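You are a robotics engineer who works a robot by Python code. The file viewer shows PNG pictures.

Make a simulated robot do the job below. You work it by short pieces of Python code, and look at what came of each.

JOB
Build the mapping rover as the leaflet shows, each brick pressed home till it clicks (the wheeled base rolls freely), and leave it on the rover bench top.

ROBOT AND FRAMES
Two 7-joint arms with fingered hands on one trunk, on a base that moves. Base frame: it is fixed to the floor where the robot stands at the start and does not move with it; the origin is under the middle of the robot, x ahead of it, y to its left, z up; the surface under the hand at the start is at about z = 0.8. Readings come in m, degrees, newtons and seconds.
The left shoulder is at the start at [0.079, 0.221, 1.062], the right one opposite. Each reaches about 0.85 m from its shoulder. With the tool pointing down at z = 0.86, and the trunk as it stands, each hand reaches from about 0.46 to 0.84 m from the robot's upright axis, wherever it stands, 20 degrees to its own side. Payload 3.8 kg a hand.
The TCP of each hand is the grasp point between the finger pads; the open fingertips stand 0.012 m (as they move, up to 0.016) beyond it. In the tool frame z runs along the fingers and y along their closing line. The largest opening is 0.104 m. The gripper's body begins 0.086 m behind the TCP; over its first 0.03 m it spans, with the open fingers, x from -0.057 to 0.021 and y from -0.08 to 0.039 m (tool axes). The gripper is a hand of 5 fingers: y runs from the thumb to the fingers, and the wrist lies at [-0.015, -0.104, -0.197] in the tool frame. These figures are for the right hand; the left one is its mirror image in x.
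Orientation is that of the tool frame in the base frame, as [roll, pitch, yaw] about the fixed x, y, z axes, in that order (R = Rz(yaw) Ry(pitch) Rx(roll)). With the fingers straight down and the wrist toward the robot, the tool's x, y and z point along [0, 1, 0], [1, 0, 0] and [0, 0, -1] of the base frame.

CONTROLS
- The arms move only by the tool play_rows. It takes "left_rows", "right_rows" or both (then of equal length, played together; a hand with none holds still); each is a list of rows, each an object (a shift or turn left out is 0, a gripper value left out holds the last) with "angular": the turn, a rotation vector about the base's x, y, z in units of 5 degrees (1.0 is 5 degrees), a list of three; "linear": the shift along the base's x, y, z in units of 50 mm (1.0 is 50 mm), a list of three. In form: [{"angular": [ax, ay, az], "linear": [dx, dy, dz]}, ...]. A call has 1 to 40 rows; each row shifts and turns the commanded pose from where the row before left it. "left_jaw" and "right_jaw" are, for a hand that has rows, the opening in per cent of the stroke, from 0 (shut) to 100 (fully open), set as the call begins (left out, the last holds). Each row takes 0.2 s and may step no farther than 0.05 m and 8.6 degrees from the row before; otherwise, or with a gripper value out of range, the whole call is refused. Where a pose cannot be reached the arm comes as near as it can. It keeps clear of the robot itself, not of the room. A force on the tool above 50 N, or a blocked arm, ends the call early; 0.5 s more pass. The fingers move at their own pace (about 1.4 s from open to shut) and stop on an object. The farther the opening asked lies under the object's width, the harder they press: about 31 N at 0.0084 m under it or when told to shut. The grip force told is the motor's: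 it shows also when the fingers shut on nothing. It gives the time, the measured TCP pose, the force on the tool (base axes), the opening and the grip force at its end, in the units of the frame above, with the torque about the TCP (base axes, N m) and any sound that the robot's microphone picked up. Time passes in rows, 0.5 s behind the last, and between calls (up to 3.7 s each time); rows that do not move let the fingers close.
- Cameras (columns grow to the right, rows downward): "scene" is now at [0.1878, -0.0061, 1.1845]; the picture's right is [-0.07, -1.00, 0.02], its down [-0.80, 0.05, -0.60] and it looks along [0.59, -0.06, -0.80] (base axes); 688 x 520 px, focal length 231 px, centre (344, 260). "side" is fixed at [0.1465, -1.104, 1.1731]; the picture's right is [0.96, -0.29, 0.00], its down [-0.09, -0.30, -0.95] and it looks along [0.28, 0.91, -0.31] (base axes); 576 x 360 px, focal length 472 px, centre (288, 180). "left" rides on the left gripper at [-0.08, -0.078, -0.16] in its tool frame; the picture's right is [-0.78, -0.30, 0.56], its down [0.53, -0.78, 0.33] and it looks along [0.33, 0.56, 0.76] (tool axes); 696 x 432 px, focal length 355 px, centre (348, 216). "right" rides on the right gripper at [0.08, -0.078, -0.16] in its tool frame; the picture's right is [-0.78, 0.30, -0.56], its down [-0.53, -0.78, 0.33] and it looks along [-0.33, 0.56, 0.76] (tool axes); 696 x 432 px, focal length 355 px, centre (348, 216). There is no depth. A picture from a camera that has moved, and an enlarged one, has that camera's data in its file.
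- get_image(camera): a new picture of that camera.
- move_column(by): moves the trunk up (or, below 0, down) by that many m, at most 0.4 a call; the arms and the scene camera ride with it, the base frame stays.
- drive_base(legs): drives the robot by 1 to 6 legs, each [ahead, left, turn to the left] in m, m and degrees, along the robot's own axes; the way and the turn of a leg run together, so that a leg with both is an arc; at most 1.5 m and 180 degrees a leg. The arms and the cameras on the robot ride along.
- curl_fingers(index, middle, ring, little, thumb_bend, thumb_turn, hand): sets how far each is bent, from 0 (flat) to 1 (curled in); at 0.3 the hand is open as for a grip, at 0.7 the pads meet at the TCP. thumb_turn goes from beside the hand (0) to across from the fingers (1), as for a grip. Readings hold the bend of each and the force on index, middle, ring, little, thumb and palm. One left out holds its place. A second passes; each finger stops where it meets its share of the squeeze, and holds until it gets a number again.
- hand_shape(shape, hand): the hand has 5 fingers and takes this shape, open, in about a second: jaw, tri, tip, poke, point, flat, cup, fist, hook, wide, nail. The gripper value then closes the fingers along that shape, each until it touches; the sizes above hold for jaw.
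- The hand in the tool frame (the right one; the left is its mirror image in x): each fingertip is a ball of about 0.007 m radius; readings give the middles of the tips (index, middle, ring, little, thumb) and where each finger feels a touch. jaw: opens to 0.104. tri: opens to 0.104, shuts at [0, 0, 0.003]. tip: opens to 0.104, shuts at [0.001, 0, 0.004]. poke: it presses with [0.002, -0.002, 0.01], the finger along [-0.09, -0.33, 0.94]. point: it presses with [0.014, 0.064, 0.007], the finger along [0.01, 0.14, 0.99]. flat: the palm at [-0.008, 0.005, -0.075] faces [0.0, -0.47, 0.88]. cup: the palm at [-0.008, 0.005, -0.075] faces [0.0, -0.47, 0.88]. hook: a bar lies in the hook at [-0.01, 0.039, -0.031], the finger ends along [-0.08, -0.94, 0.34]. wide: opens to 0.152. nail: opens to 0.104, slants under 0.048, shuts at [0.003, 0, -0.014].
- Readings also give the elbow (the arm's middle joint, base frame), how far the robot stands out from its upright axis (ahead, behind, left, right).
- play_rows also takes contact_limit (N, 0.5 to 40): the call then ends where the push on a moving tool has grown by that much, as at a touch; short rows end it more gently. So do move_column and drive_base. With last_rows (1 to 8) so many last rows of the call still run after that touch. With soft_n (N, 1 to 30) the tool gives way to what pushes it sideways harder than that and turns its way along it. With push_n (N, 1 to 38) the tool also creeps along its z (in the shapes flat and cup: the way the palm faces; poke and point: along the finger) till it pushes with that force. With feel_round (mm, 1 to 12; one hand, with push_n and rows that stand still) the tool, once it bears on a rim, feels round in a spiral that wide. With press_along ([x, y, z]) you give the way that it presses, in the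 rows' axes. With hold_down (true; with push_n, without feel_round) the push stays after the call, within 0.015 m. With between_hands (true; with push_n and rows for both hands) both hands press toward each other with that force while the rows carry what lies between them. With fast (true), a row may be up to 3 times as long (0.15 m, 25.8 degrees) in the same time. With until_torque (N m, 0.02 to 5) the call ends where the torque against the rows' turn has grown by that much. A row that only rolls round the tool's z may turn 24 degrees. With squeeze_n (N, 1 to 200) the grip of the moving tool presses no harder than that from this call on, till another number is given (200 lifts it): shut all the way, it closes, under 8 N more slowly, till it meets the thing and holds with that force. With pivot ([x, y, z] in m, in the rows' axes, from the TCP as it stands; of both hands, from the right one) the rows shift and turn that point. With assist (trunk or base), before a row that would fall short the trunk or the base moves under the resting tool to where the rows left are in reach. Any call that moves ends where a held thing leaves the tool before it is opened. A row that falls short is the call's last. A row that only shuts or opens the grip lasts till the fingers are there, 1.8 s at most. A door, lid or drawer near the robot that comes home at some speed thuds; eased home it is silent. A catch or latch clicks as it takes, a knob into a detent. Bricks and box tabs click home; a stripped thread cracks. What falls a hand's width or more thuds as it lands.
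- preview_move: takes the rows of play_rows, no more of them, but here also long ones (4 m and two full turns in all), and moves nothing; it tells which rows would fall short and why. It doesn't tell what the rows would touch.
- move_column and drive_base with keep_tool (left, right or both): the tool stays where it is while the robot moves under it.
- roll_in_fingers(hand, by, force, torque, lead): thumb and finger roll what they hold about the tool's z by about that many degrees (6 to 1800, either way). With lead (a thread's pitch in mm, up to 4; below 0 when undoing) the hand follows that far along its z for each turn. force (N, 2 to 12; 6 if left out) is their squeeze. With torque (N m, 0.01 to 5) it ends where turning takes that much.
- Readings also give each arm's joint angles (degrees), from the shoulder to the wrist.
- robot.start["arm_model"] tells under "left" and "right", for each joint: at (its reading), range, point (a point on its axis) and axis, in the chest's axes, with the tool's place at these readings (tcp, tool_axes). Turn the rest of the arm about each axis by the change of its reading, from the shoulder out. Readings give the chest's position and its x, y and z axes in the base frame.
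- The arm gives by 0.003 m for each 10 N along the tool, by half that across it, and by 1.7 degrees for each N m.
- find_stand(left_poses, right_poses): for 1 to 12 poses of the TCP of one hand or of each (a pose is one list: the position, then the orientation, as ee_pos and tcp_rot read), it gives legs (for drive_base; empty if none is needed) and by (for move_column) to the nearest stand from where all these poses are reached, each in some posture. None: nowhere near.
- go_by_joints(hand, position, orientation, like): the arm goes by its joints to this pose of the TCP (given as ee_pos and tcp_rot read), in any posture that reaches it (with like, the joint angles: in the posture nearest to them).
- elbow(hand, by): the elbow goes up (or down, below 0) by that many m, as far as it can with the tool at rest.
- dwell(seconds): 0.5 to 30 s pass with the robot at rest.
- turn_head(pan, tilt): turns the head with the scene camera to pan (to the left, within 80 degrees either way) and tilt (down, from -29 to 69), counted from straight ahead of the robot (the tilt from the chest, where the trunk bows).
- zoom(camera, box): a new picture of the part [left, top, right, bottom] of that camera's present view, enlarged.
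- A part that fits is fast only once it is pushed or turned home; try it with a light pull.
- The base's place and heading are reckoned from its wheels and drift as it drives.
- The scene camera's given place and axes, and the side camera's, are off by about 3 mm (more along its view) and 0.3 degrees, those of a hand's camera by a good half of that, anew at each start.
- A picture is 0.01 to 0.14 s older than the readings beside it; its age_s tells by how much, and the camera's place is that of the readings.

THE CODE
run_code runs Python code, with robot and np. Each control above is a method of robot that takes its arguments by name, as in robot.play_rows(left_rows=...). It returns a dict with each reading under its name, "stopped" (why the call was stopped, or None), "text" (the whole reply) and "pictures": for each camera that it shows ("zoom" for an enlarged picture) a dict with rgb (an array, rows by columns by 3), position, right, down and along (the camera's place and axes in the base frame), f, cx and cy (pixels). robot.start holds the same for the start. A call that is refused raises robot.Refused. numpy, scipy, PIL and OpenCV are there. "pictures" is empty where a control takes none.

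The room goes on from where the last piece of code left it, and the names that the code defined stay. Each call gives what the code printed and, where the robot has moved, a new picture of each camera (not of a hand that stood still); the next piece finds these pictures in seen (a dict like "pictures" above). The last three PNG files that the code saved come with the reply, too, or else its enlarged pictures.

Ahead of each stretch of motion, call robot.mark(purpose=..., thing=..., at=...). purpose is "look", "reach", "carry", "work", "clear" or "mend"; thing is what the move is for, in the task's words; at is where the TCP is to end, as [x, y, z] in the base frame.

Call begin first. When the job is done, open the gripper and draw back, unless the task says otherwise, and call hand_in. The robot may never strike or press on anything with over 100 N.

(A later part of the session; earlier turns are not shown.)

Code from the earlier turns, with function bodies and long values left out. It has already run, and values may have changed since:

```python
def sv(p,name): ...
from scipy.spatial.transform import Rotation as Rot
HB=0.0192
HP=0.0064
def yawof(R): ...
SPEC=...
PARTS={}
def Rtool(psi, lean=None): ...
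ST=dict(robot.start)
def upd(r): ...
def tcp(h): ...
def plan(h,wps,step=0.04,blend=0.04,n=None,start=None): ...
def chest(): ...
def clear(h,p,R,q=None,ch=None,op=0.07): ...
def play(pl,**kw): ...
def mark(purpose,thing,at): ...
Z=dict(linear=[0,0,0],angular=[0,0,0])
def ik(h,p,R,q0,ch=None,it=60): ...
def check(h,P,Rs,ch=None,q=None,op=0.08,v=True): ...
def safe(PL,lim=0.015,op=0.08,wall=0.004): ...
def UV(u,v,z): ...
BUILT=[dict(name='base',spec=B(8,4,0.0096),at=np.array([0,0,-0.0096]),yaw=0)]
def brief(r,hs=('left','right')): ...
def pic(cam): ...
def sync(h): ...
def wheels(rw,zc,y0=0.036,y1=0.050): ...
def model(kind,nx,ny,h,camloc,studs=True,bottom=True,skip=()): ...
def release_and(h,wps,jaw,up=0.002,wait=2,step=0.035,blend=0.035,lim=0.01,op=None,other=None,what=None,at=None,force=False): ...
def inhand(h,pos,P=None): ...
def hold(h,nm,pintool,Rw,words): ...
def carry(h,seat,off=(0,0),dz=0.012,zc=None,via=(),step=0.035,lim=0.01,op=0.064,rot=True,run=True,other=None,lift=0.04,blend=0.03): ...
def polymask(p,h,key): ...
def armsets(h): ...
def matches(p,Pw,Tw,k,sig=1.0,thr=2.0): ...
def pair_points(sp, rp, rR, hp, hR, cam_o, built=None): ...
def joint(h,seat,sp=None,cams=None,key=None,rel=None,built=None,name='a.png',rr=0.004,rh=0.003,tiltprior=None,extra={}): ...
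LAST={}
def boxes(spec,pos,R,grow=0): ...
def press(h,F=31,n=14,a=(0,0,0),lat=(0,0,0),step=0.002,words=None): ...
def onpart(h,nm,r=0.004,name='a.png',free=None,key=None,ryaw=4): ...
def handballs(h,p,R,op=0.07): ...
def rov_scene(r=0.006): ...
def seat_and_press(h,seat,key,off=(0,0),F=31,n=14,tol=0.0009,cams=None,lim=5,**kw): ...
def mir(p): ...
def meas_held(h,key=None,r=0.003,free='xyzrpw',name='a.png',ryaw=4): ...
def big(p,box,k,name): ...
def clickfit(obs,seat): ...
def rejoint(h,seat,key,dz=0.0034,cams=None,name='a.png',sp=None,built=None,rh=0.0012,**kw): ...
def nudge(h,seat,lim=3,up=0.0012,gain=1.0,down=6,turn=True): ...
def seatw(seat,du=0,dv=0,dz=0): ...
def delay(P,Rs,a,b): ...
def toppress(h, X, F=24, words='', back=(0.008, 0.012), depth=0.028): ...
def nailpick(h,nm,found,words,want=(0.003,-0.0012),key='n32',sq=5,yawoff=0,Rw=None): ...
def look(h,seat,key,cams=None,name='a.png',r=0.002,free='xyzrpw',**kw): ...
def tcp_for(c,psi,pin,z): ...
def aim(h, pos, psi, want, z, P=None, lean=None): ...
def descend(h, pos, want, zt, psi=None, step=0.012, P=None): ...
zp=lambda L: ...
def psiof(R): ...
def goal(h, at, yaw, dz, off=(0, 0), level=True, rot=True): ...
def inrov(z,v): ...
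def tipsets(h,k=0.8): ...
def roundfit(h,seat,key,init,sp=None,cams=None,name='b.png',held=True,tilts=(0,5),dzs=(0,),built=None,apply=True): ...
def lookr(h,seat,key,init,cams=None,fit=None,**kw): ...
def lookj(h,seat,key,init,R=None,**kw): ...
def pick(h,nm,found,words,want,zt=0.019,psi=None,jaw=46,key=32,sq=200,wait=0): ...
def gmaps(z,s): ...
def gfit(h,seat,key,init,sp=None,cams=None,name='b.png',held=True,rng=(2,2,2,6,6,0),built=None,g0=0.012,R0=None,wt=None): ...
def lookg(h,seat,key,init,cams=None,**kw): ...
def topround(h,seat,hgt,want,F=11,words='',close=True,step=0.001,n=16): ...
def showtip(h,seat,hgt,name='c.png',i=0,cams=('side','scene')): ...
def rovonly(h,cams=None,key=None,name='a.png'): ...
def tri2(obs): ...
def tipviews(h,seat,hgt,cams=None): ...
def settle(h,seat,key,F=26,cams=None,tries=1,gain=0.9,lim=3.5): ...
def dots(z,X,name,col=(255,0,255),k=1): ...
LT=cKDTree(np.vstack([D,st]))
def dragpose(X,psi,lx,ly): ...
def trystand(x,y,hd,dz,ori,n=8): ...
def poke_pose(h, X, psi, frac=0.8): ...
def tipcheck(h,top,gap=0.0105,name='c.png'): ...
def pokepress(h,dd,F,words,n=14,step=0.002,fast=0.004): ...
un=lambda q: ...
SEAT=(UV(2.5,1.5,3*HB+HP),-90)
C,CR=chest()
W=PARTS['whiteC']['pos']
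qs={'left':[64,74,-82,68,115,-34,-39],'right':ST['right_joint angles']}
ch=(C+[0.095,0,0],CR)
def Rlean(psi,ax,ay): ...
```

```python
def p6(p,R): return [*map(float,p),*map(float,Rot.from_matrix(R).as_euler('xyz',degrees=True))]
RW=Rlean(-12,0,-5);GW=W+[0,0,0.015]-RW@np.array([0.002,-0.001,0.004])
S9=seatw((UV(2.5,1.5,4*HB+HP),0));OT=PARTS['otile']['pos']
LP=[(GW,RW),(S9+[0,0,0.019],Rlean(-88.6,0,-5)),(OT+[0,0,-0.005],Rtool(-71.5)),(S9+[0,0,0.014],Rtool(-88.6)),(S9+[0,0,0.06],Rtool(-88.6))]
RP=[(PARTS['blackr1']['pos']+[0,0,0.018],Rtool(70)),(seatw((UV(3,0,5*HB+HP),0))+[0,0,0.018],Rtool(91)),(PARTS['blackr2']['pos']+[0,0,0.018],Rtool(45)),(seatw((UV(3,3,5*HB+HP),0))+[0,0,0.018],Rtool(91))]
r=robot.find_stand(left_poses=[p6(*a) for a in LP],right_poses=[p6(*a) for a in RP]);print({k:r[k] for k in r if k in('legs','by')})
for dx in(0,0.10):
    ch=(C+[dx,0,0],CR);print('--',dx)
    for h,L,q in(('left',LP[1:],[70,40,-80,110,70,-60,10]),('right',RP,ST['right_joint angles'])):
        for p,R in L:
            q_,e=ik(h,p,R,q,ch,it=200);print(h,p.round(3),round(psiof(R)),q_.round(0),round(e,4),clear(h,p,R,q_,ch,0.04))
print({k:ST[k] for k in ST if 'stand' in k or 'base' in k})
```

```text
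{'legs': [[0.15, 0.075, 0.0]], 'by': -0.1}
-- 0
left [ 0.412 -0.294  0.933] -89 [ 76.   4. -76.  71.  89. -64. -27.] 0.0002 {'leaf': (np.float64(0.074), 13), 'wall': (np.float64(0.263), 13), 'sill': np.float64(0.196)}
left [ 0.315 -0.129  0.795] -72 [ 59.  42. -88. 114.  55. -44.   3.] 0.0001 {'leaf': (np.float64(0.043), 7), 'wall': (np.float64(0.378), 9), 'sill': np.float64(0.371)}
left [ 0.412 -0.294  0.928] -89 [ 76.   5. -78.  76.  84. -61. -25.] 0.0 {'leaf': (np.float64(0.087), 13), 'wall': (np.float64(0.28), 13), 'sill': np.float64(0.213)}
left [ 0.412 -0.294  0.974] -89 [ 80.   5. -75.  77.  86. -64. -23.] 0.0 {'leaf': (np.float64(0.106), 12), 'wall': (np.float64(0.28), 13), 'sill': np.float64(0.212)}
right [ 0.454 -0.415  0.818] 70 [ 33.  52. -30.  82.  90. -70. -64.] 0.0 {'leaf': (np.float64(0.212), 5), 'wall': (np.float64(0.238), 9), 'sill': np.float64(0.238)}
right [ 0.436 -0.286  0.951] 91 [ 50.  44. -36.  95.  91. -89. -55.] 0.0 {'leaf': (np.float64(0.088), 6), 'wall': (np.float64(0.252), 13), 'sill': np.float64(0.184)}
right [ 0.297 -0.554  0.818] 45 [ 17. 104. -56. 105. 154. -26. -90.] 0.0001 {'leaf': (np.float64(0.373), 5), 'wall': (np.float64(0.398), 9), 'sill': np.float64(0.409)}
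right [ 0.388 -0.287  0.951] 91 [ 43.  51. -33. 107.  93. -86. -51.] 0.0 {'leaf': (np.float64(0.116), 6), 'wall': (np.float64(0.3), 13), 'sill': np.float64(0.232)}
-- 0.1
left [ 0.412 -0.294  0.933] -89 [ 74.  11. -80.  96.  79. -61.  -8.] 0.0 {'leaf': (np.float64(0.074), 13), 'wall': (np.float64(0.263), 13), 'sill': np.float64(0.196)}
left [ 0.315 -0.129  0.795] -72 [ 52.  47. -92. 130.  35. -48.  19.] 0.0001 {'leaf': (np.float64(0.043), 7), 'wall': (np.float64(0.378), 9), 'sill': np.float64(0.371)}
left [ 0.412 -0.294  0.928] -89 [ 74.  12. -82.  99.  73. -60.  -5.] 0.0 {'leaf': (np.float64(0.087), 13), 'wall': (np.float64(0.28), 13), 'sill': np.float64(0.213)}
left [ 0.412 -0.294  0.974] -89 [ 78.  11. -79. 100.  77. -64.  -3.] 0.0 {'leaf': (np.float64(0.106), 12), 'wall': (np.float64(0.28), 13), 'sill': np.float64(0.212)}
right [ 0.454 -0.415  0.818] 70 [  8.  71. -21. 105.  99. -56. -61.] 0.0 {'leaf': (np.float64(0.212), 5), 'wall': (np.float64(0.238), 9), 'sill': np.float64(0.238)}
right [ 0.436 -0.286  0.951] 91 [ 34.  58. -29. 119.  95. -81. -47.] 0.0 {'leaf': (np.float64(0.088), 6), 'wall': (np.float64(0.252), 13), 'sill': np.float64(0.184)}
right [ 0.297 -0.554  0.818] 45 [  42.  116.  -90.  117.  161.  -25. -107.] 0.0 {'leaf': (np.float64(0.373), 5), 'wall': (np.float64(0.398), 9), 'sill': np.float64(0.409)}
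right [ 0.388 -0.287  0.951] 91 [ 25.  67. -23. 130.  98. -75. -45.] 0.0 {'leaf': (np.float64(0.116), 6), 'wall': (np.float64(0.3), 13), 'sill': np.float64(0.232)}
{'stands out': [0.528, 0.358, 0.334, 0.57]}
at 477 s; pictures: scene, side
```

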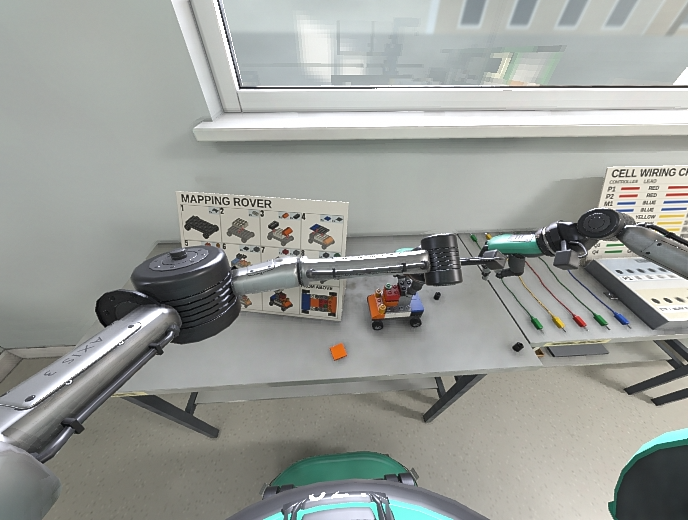

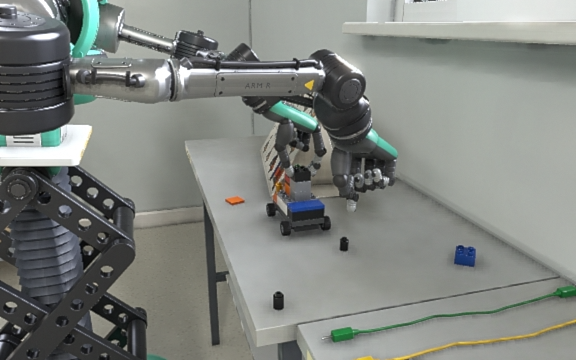

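```python
t,Rt=tcp('left');HV=GW+[0,0,0.04];pre=HV-[0.10,0,0]
print('drive check',end=' ');check('left',*plan('left',[(HV,RW)],0.02,start=(pre,RW)),ch=ch,q=qs['left'],op=0.048)
wl=[(t+[0,0,0.038],None),(np.array([0.372,-0.14,0.955]),Rtool(-10)),(np.array([0.39,0.14,0.935]),Rtool(-18)),(np.array([0.45,0.35,0.895]),RW),(pre,RW)]
r=release_and('left',wl,46,up=0.0012,wait=2,step=0.04,blend=0.035,lim=0.02,what=('reach','white 2x4 brick'),at=HV)
if r:
    P=pic('left');ol=onpart('left','whiteC',r=0.008,name='a.png')
    z=rov_scene();sv(z,'b.png');print(ST['stands out'])
```

```text
drive check left rows 7 leaf (0.03, 14, 7) wall (0.024, 6) sill 0.138 ikerr 0.0002 q [ 74.  55. -80.  45. 110. -45. -33.]
left rows 26 leaf (0.051, 0, 19) wall (0.124, 6) sill 0.215 ikerr 0.0001 q [ 74.  55. -80.  45. 110. -45. -33.]
hand gap 0.062
['every row is in reach']
SAFE
t 483.0 stopped: None
  left [0.5745, 0.3582, 0.8575] [-179.8, 5.1, 77.8] F [-0.2, -0.2, 0.2] T [0.02, 0.0, 0.06] open 0.0481 grip 0.0 [0.0, 0.0, 0.0, 0.1, 0.0, 0.0] q [74.6, 54.9, -80.9, 45.1, 111.8, -45.6, -33.7] touch None
left whiteC [0.6756 0.3562 0.7999] yaw -102.4 in tool [ 25.8 100.4  54.7] inl 0.27
rover/scene [ 0.4145 -0.2798  0.83  ] yaw 91.38 tilt [0. 0.] inl 0.66 1690 sd [0.04 0.03 0.06]
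[0.688, 0.358, 0.584, 0.57]
at 483 s; pictures: scene, left, side, a.png, b.png
```

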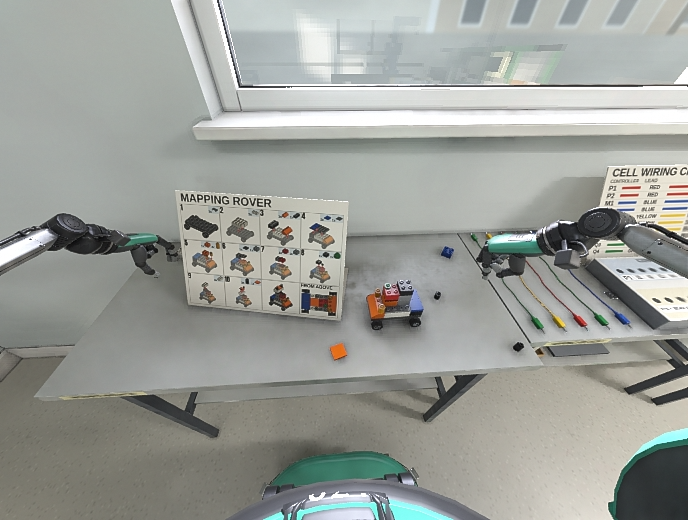

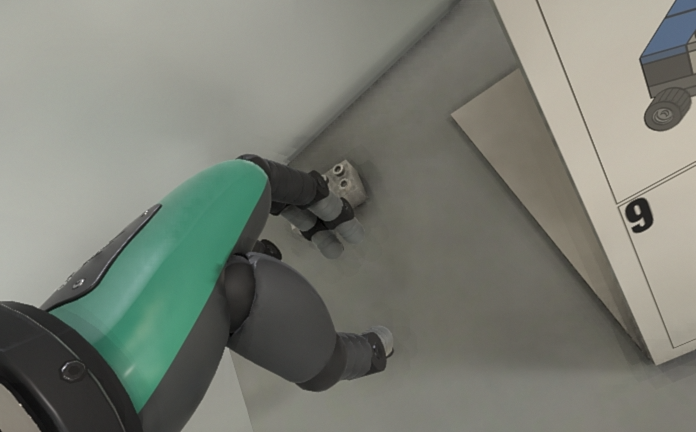

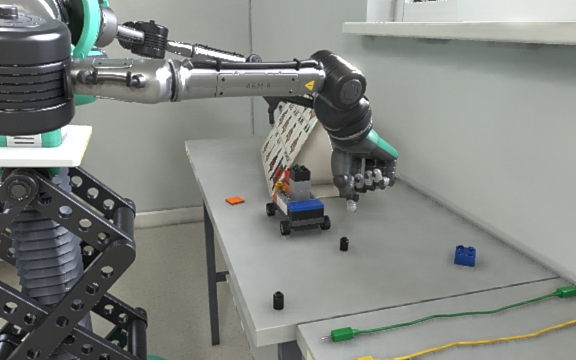

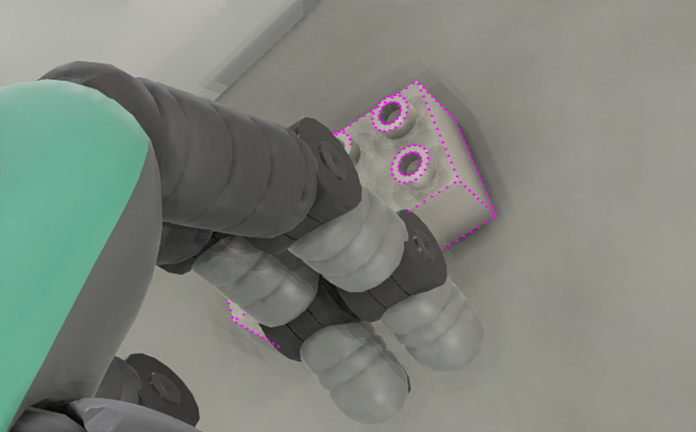

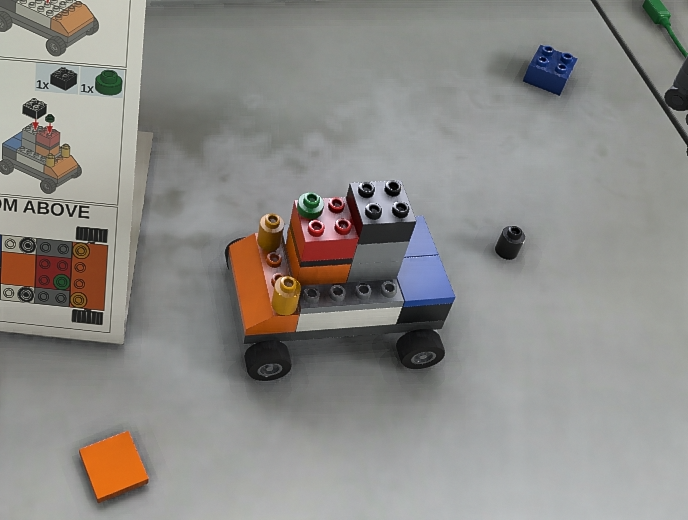

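```python
PARTS['whiteC'].update(pos=ol[0].copy(),yaw=yawof(ol[1]))
mark('reach','white 2x4 brick',HV)
r=upd(robot.drive_base(legs=[[0.10,0,0]]));brief(r)
ol=onpart('left','whiteC',r=0.006,name='a.png');print(chest()[0])
```

```text
t 484.6 stopped: None
  left [0.6739, 0.3594, 0.8574] [-179.9, 5.0, 77.9] F [0.0, 0.1, -0.3] T [-0.02, -0.01, 0.01] open 0.0481 grip 0.0 [0.1, 0.1, 0.0, 0.0, 0.1, 0.1] q [74.6, 55.0, -80.9, 45.4, 111.7, -45.4, -33.5] touch None
  right [0.5307, -0.4995, 0.916] [-179.3, 0.1, 130.0] F [0.1, -0.4, -0.1] T [-0.05, 0.01, 0.01] open 0.0 grip 0.1 [0.0, 0.0, 0.0, 0.1, 0.0, 0.0] q [15.5, 78.4, -15.5, 100.5, 96.4, -55.4, -32.5] touch None
left whiteC [0.6749 0.3565 0.8011] yaw -102.1 in tool [ 3.3  2.7 57.6] inl 0.79
[ 0.0536 -0.12    1.1996]
at 485 s; pictures: scene, right, left, side, a.png
```

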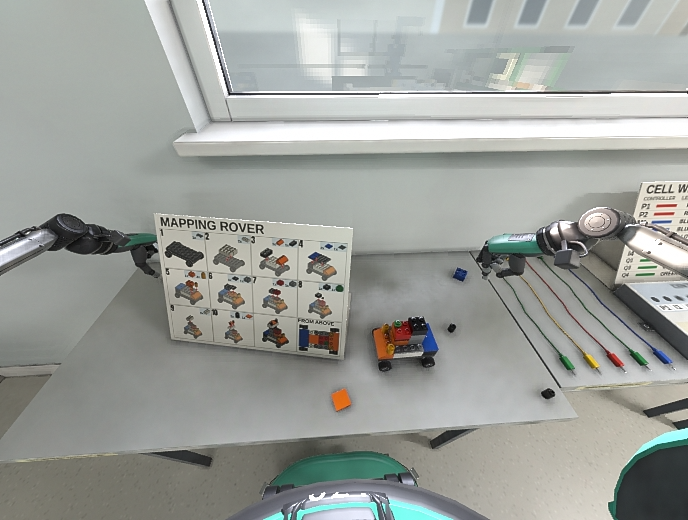

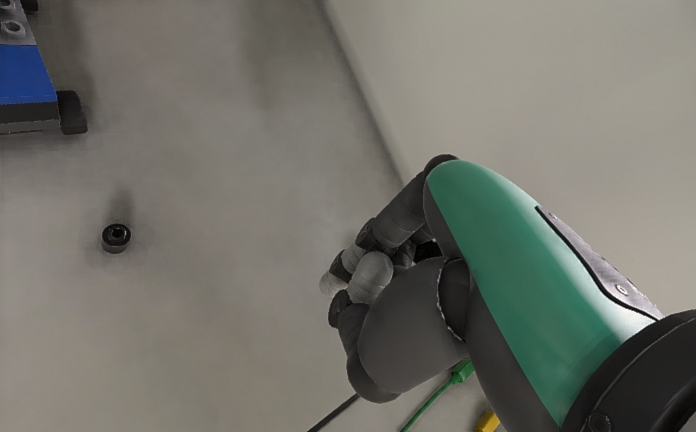

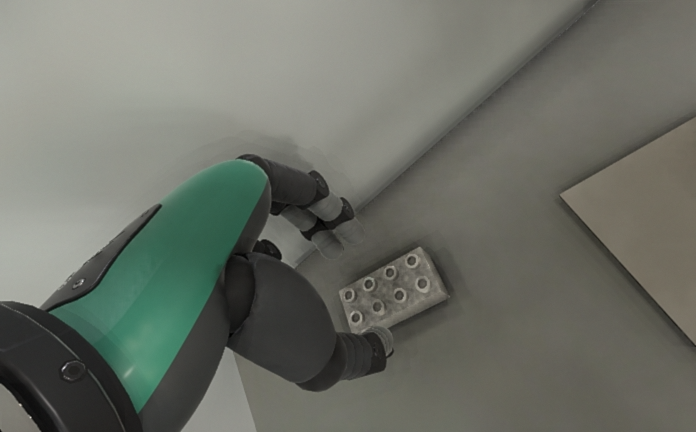

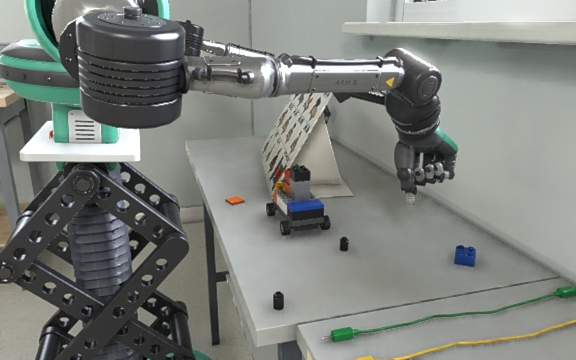

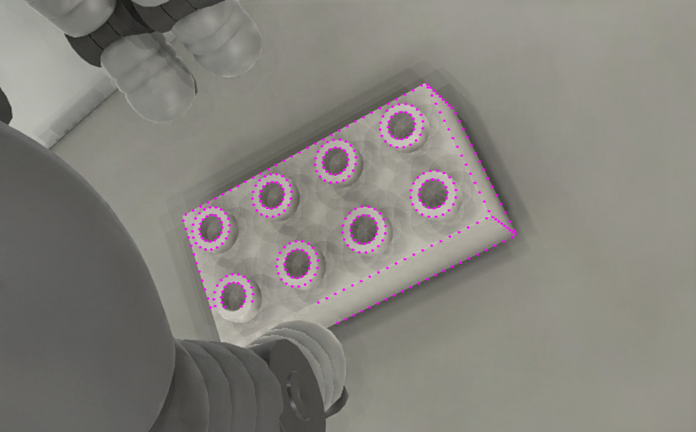

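```python
t,Rt=tcp('left');e=inhand('left',ol[0]);X=t+Rt@e;RW=Rlean(yawof(ol[1])+90,0,-5)
G=X+[0,0,0.0138]-RW@np.array([0.0015,-0.001,0.004]);print(G)
PL={'left':plan('left',[(np.r_[G[:2],t[2]-(t[2]-G[2])*0.3],RW),(G,RW)],0.009,0.004)}
if safe(PL,lim=0.015,op=0.048):
    mark('reach','white 2x4 brick',G);r=play(PL,left_jaw=46,squeeze_n=200)
    r=upd(robot.play_rows(left_rows=[Z]*2,left_jaw=0,squeeze_n=200));brief(r,['left']);print(r['left_fingertips'])
    t,Rt=tcp('left');hold('left','whiteC',Rt.T@(X-t),ol[1],'white 2x4 brick');meas_held('left',32)
```

```text
[0.6769 0.3558 0.8177]
left rows 6 leaf (0.024, 14, 6) wall (0.022, 6) sill 0.14 ikerr 0.0002 q [ 70.  49. -79.  37. 115. -43. -40.]
hand gap 0.729
['every row is in reach']
SAFE
t 488.3 stopped: None
  left [0.6753, 0.3556, 0.8174] [-179.8, 5.0, 77.9] F [-0.3, -0.1, 0.2] T [0.0, 0.0, 0.0] open 0.0227 grip 31.2 [13.7, 14.7, 0.0, 0.0, 28.4, 0.0] q [70.1, 50.0, -78.2, 38.0, 114.0, -43.6, -39.2] touch [[-0.0085, 0.0148, 0.0037], [0.0076, 0.0152, 0.0021], None, None, [-0.0001, -0.0158, 0.0036]]
  + left_mean force : [0.17, 0.02, -0.14]
[[-0.0096, 0.019, 0.0046], [0.0072, 0.0196, 0.0031], [0.0244, -0.0075, -0.0633], [0.0358, -0.007, -0.0687], [0.0006, -0.0213, 0.0028]]
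held [0.6746 0.3547 0.8005] yaw -102.43 tilt [-0.24 -0.15] in tool [ 1.9 -1.5 16.7] inl 0.39 sd [0.13 0.07 0.25 0.15 0.18 0.11]
at 488 s; pictures: scene, left, side, a.png
```

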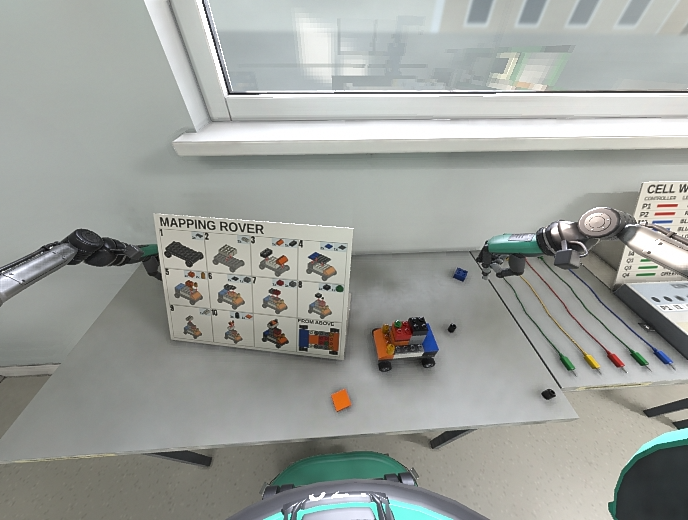

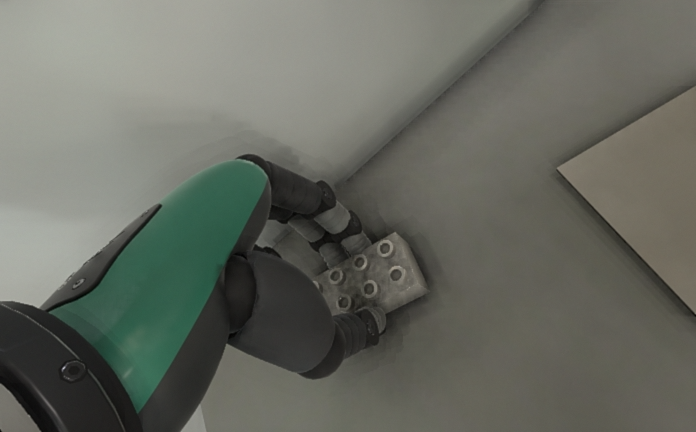

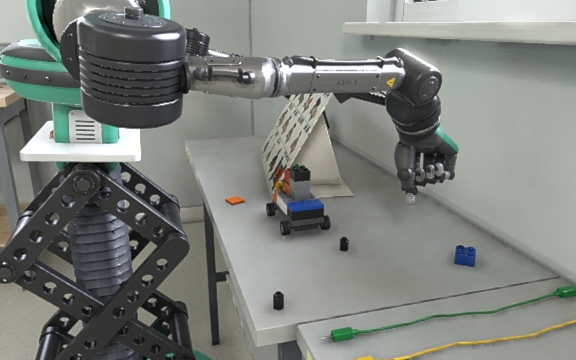

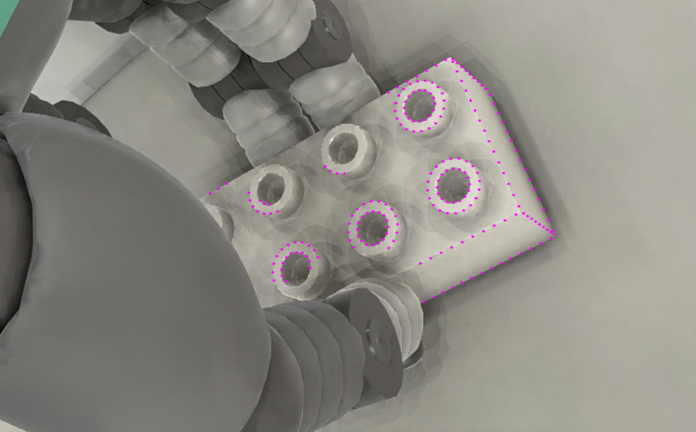

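```python
SEAT=(UV(2.5,1.5,4*HB+HP),90);g=goal('left',*SEAT,0.009);print(g[0],psiof(g[1]))
mark('carry','white 2x4 brick',g[0])
t,Rt=tcp('left');r=play({'left':plan('left',[(t+[-0.004,0.002,0.04],Rt)],0.015)});brief(r,['left'])
r=upd(robot.drive_base(legs=[[-0.10,0,0]]));brief(r);print(r['left_fingertips'])
z=rov_scene();meas_held('left',32,r=0.002,name='c.png');g=goal('left',*SEAT,0.009);print(g[0],psiof(g[1]))
t,Rt=tcp('left')
wl=[(np.array([0.44,0.35,0.90]),Rlean(-20,0,-5)),(np.array([0.382,0.14,0.94]),Rlean(-45,0,-5)),(np.array([0.372,-0.14,0.96]),Rlean(-78,0,-5)),(np.r_[g[0][:2],0.962],g[1]),g]
PL={'left':plan('left',wl,0.04,0.03)}
if safe(PL,lim=0.02,op=0.034):
    mark('carry','white 2x4 brick',g[0]);r=play(PL);brief(r,['left']);print(r['left_fingertips']);look('left',SEAT,32)
```

```text
[ 0.413  -0.2955  0.9405] -88.30257072543503
t 489.5 stopped: None
  left [0.6738, 0.3584, 0.8577] [-179.8, 4.9, 77.9] F [0.2, 0.0, 0.1] T [0.02, 0.03, -0.02] open 0.0227 grip 30.8 [15.4, 14.2, 0.1, 0.1, 29.5, 0.1] q [73.5, 55.1, -78.9, 46.0, 109.9, -45.7, -32.9] touch [[-0.0089, 0.0166, 0.0038], [0.0081, 0.0146, 0.0028], None, None, [-0.0003, -0.0165, 0.0034]]
t 491.3 stopped: None
  left [0.5721, 0.3571, 0.8557] [-179.7, 5.0, 77.9] F [-0.5, 0.1, -0.1] T [0.01, 0.03, 0.02] open 0.0227 grip 30.6 [15.3, 14.2, 0.0, 0.0, 29.5, 0.0] q [73.5, 55.2, -78.8, 46.1, 109.9, -45.7, -32.8] touch [[-0.0082, 0.0165, 0.0038], [0.0085, 0.015, 0.0032], None, None, [-0.0006, -0.0168, 0.003]]
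  right [0.431, -0.4996, 0.9157] [-179.2, 0.1, 130.0] F [1.4, -0.7, -1.1] T [0.04, -0.02, -0.01] open 0.0 grip 0.0 [0.1, 0.1, 0.1, 0.0, 0.1, 0.1] q [15.5, 78.4, -15.4, 100.5, 96.4, -55.4, -32.5] touch None
[[-0.0086, 0.0199, 0.0043], [0.0085, 0.0197, 0.0027], [0.025, -0.0041, -0.0658], [0.0372, -0.0065, -0.0699], [-0.001, -0.0209, 0.003]]
rover/scene [ 0.4151 -0.2791  0.83  ] yaw 91.49 tilt [0. 0.] inl 0.64 1701 sd [0.04 0.03 0.06]
held [0.5734 0.3578 0.8402] yaw -100.91 tilt [ 0.28 -0.97] in tool [ 2.2 -1.2 16.7] inl 0.36 sd [0.12 0.06 0.24 0.15 0.18 0.1 ]
[ 0.4136 -0.2943  0.9405] -89.72342412602312
left rows 26 leaf (0.06, 5, 4) wall (0.131, 6) sill 0.189 ikerr 0.0002 q [ 81.   4. -81.  70.  96. -62. -29.]
hand gap 0.095
['every row is in reach']
SAFE
t 497.0 stopped: None
  left [0.4136, -0.2959, 0.9416] [179.6, 5.7, 0.4] F [0.4, -0.1, -0.7] T [-0.04, 0.02, 0.05] open 0.0224 grip 31.2 [14.7, 15.2, 0.0, 0.1, 30.0, 0.0] q [80.9, 3.9, -80.2, 69.8, 95.8, -62.0, -28.9] touch [[-0.0089, 0.016, 0.0039], [0.0093, 0.0147, 0.0047], None, None, [-0.0016, -0.0163, 0.0029]]
[[-0.0088, 0.0194, 0.0037], [0.0103, 0.0194, 0.0042], [0.025, -0.0041, -0.0658], [0.0372, -0.0065, -0.0699], [-0.001, -0.0209, 0.003]]
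alone: inl 0.44 [ 0.11 -0.29]
part - seat (u,v,z mm) [-1.7  -0.26  9.54] turn [-0.27  0.    1.76] sd [0.07 0.05 0.07 0.09 0.13 0.07] {('left', 'rover'): 2004, ('left', 'part'): 407, ('scene', 'rover'): 1158, ('scene', 'part'): 251, ('side', 'rover'): 790, ('side', 'part'): 99}
   rover in left [ 0.4133 -0.277   0.8327] 91.46 [ 0.32 -0.27]
   rover in scene [ 0.4152 -0.2797  0.829 ] 91.39 [0.15 0.03]
   rover in side [ 0.4161 -0.2742  0.8293] 91.19 [0.05 0.06]
   in tool [ 2.8 -1.9 16.7]
at 497 s; pictures: scene, right, left, side, c.png, a.png
```

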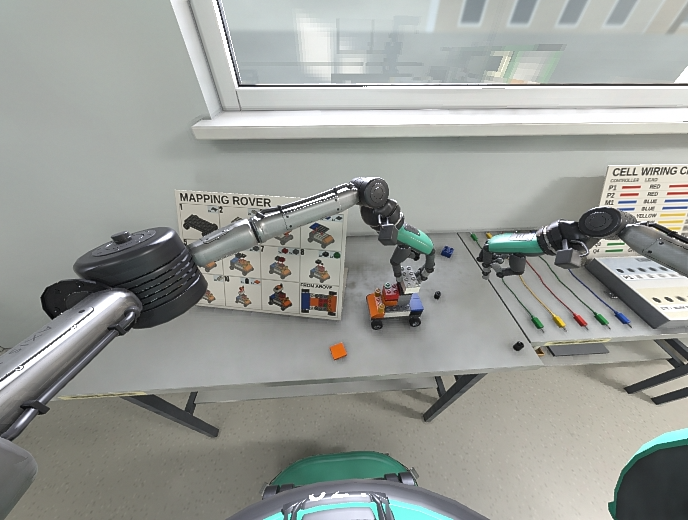

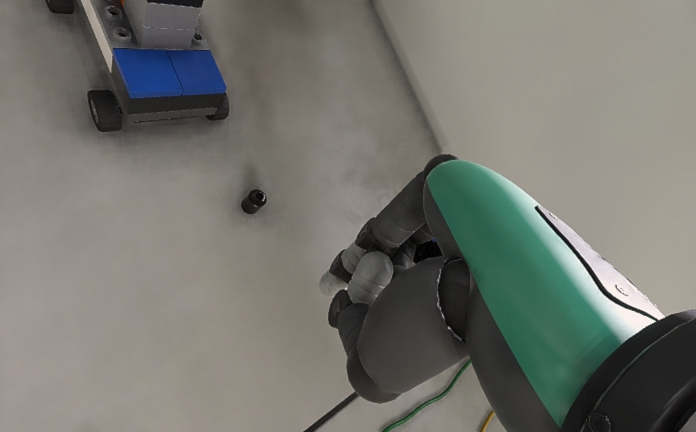

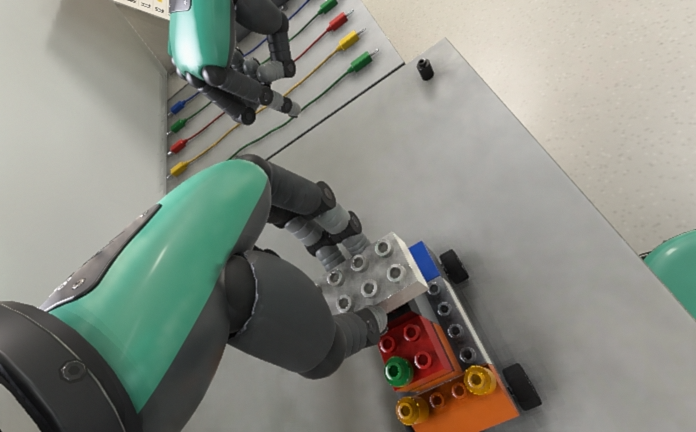

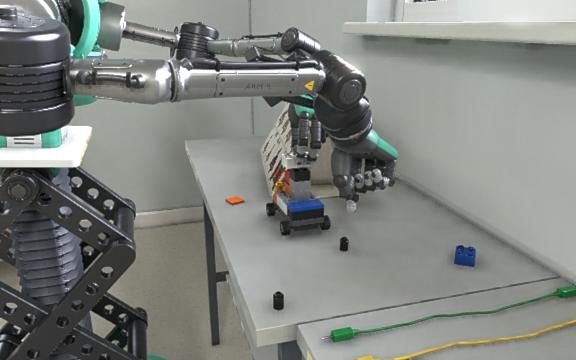

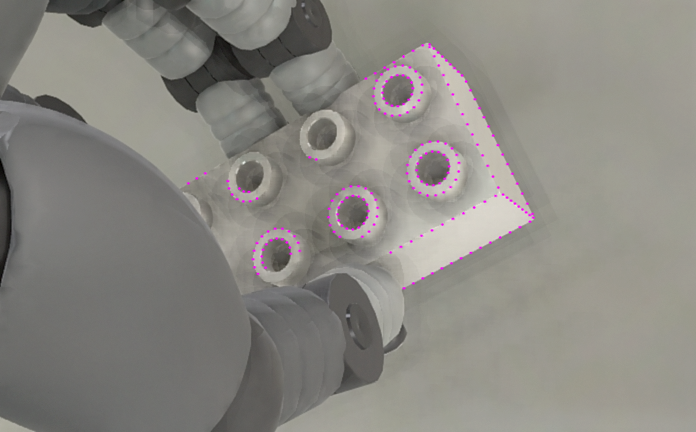

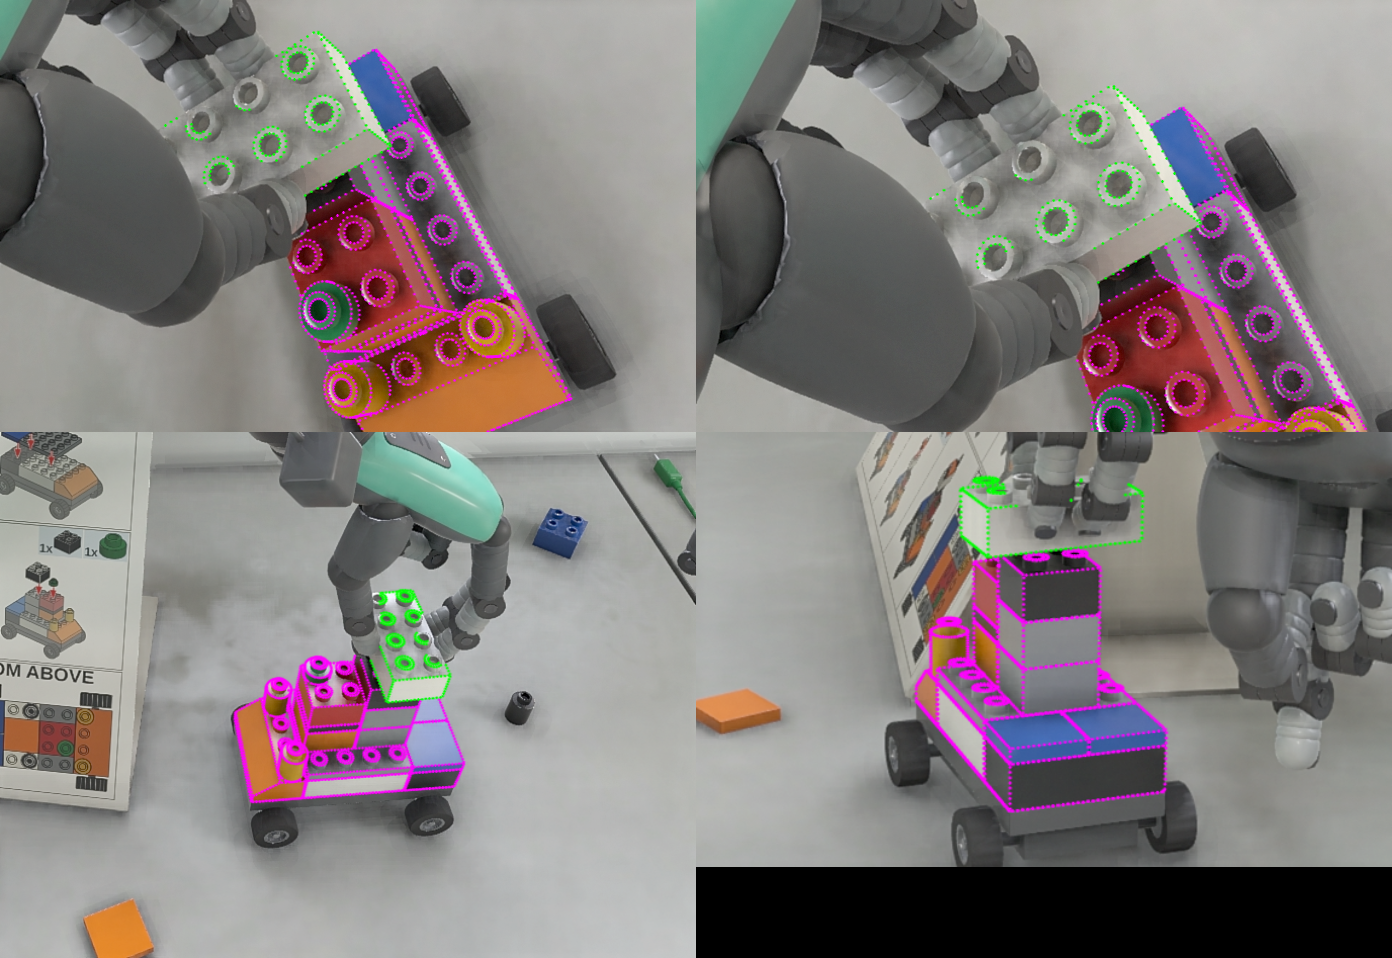

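```python
r=seat_and_press('left',SEAT,32,off=(-0.0002,0.0),F=26,lim=4,tol=0.0007);print(ST['left_fingertips'])
```

```text
t 498.9 stopped: stopped in row 7 (left hand): the force on the tool changed by as much as was asked; the commanded pose now lies on the row's line, as far along as the tool got
  left [0.4134, -0.2938, 0.9359] [179.6, 5.6, -1.4] F [-0.4, 0.4, 2.0] T [-0.02, -0.01, 0.02] open 0.0225 grip 31.0 [14.1, 16.1, 0.0, 0.1, 30.1, 0.0] q [80.2, 3.9, -79.9, 69.1, 96.3, -62.7, -31.6] touch [[-0.0095, 0.015, 0.0037], [0.0095, 0.0146, 0.0034], None, None, [0.001, -0.0162, 0.0023]]
part - seat (u,v,z mm) [ 1.17 -0.8   4.3 ] turn [-0.43  0.06 -2.62] sd [0.06 0.04 0.06 0.08 0.13 0.07] {('left', 'rover'): 2012, ('left', 'part'): 400, ('scene', 'rover'): 1154, ('scene', 'part'): 278, ('side', 'rover'): 769, ('side', 'part'): 124}
   rover in left [ 0.4136 -0.2776  0.8327] 91.38 [ 0.31 -0.26]
   rover in scene [ 0.4152 -0.2798  0.8289] 91.38 [0.17 0.04]
   rover in side [ 0.4161 -0.2744  0.8295] 91.19 [ 0.03 -0.  ]
   in tool [ 3.6 -1.7 16.6]
not pressed
[[-0.0088, 0.0194, 0.0037], [0.0103, 0.0194, 0.0042], [0.025, -0.0041, -0.0658], [0.0372, -0.0065, -0.0699], [0.0009, -0.0206, 0.002]]
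at 499 s; pictures: scene, left, side, a.png
```

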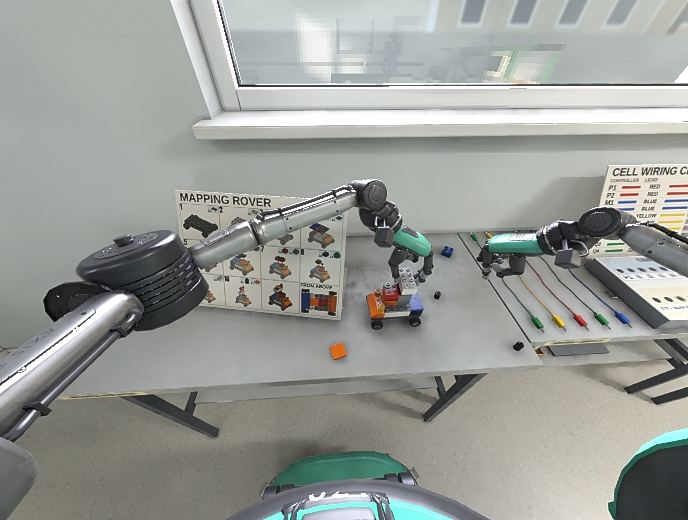

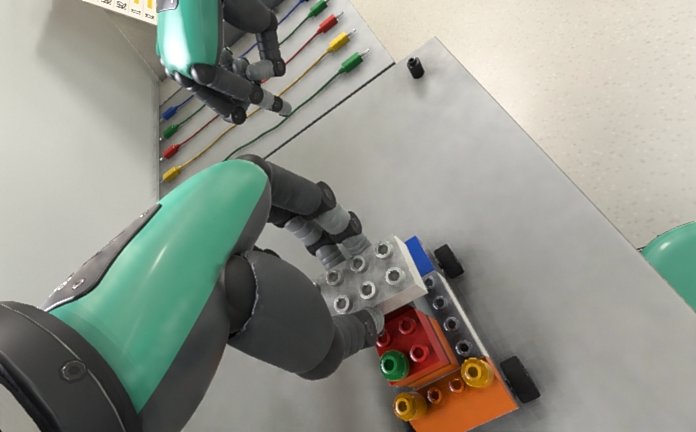

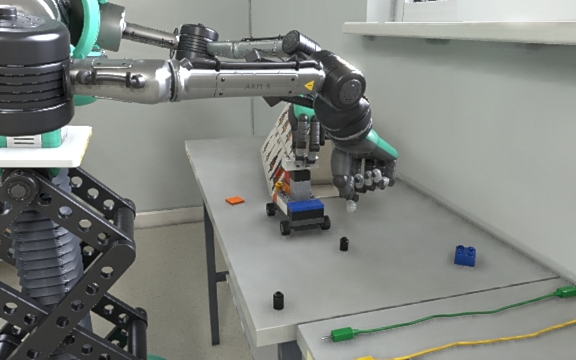

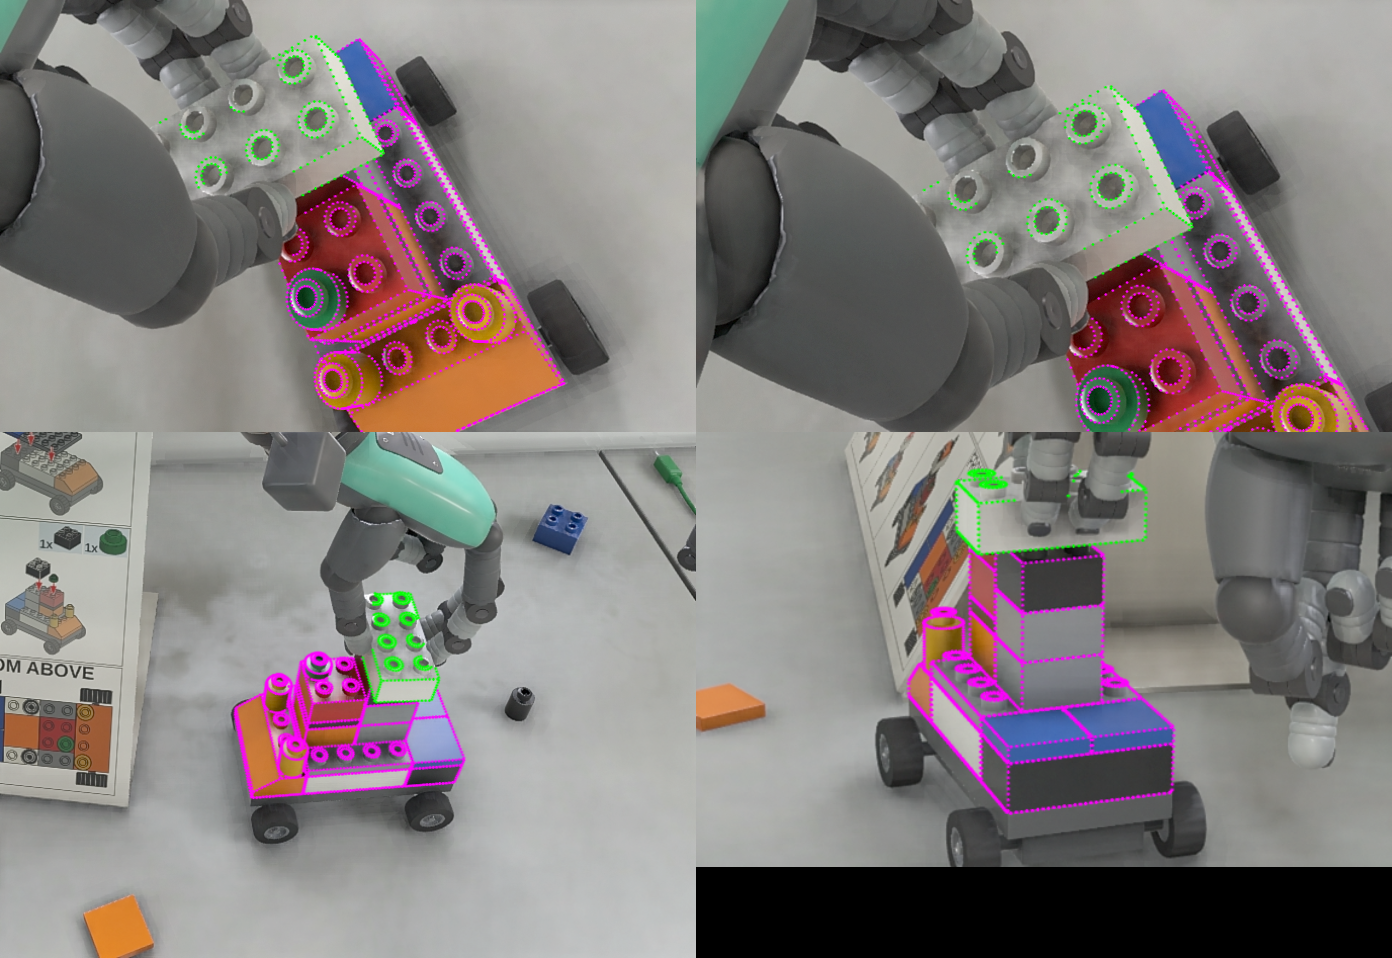

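```python
LAST['tr'][2]*=0.8
r=settle('left',SEAT,32,gain=0.75);print(ST['left_fingertips'])
```

```text
t 500.9 stopped: stopped in row 7 (left hand): the force on the tool changed by as much as was asked; the commanded pose now lies on the row's line, as far along as the tool got
  left [0.4142, -0.2946, 0.937] [179.7, 5.6, 0.5] F [-0.4, 0.4, 1.1] T [0.01, 0.02, 0.05] open 0.0225 grip 31.2 [14.0, 16.0, 0.0, 0.0, 30.0, 0.0] q [80.2, 4.2, -80.1, 70.1, 95.1, -61.6, -28.8] touch [[-0.0082, 0.0153, 0.0036], [0.0106, 0.0147, 0.0037], None, None, [0.0016, -0.0159, 0.003]]
part - seat (u,v,z mm) [-0.51 -1.02  4.15] turn [-0.44  0.02 -1.12] sd [0.06 0.04 0.06 0.08 0.12 0.07] {('left', 'rover'): 1872, ('left', 'part'): 388, ('scene', 'rover'): 1169, ('scene', 'part'): 262, ('side', 'rover'): 738, ('side', 'part'): 125}
   rover in left [ 0.4122 -0.2768  0.8328] 91.37 [ 0.26 -0.3 ]
   rover in scene [ 0.4151 -0.2796  0.8291] 91.37 [0.15 0.05]
   rover in side [ 0.4161 -0.2743  0.8295] 91.19 [0.05 0.02]
   in tool [ 3.8 -1.5 16.3]
not pressed
[[-0.0088, 0.0194, 0.0037], [0.0103, 0.0194, 0.0042], [0.025, -0.0041, -0.0658], [0.0372, -0.0065, -0.0699], [0.0009, -0.0206, 0.002]]
at 501 s; pictures: scene, side, a.png
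```

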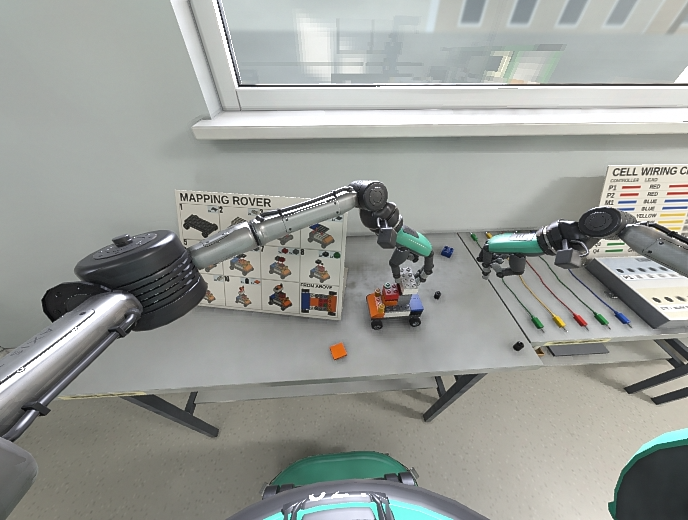

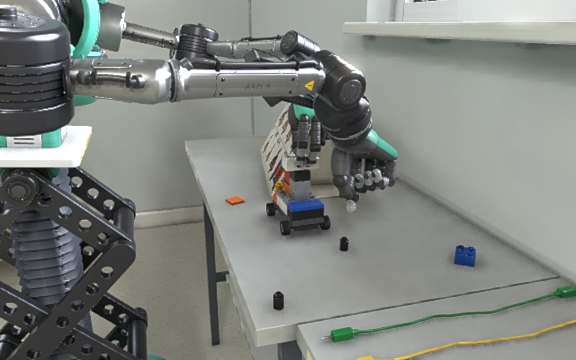

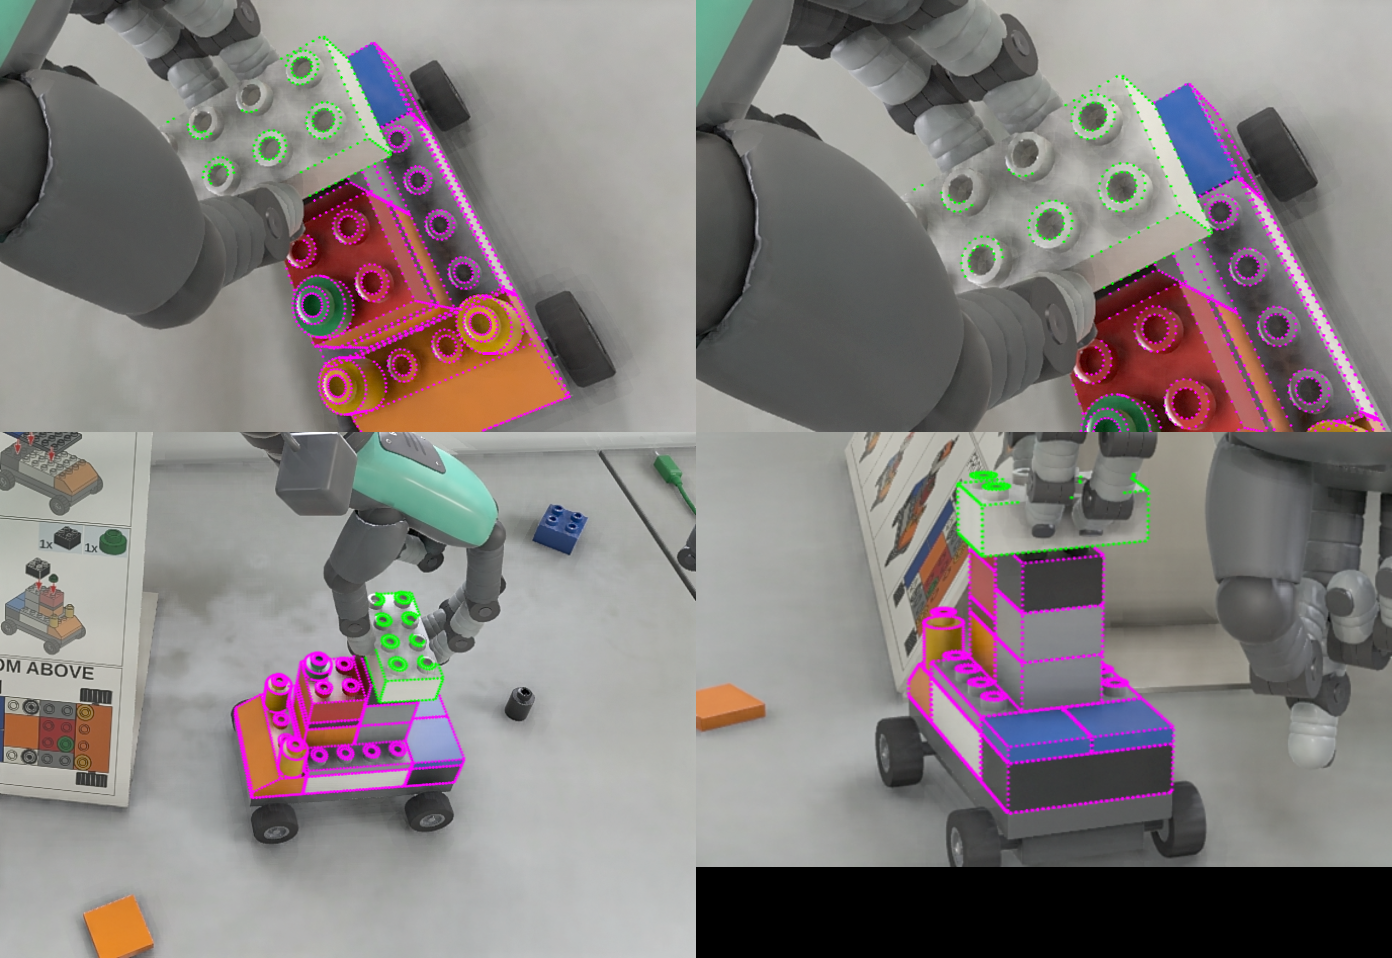

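```python
LAST['d']=np.array([-0.0003,-0.00125,0.004]);LAST['tr'][2]=-0.8
r=settle('left',SEAT,32,gain=1.0);print(ST['left_fingertips'])
```

```text
t 503.1 stopped: stopped in row 8 (left hand): the force on the tool changed by as much as was asked; the commanded pose now lies on the row's line, as far along as the tool got
  left [0.4112, -0.2931, 0.9373] [179.6, 5.7, 1.1] F [-0.2, -0.7, 1.5] T [-0.01, 0.03, -0.01] open 0.0225 grip 30.6 [14.9, 14.2, 0.1, 0.0, 29.1, 0.0] q [80.1, 4.8, -80.2, 71.3, 94.5, -61.4, -27.6] touch [[-0.0078, 0.0152, 0.0042], [0.0104, 0.0148, 0.0037], None, None, [0.0002, -0.0179, 0.0033]]
part - seat (u,v,z mm) [0.51 1.57 4.22] turn [-0.77  0.29  1.17] sd [0.06 0.04 0.06 0.08 0.12 0.07] {('left', 'rover'): 1843, ('left', 'part'): 406, ('scene', 'rover'): 1122, ('scene', 'part'): 263, ('side', 'rover'): 739, ('side', 'part'): 114}
   rover in left [ 0.4124 -0.2769  0.834 ] 91.43 [ 0.28 -0.3 ]
   rover in scene [ 0.4152 -0.2794  0.8288] 91.39 [0.19 0.02]
   rover in side [ 0.4161 -0.2742  0.8295] 91.17 [0.07 0.03]
   in tool [ 3.4 -2.  16.4]
not pressed
[[-0.0078, 0.0185, 0.004], [0.0103, 0.0194, 0.0042], [0.025, -0.0041, -0.0658], [0.0372, -0.0065, -0.0699], [0.0004, -0.0209, 0.0034]]
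at 503 s; pictures: scene, side, a.png
```

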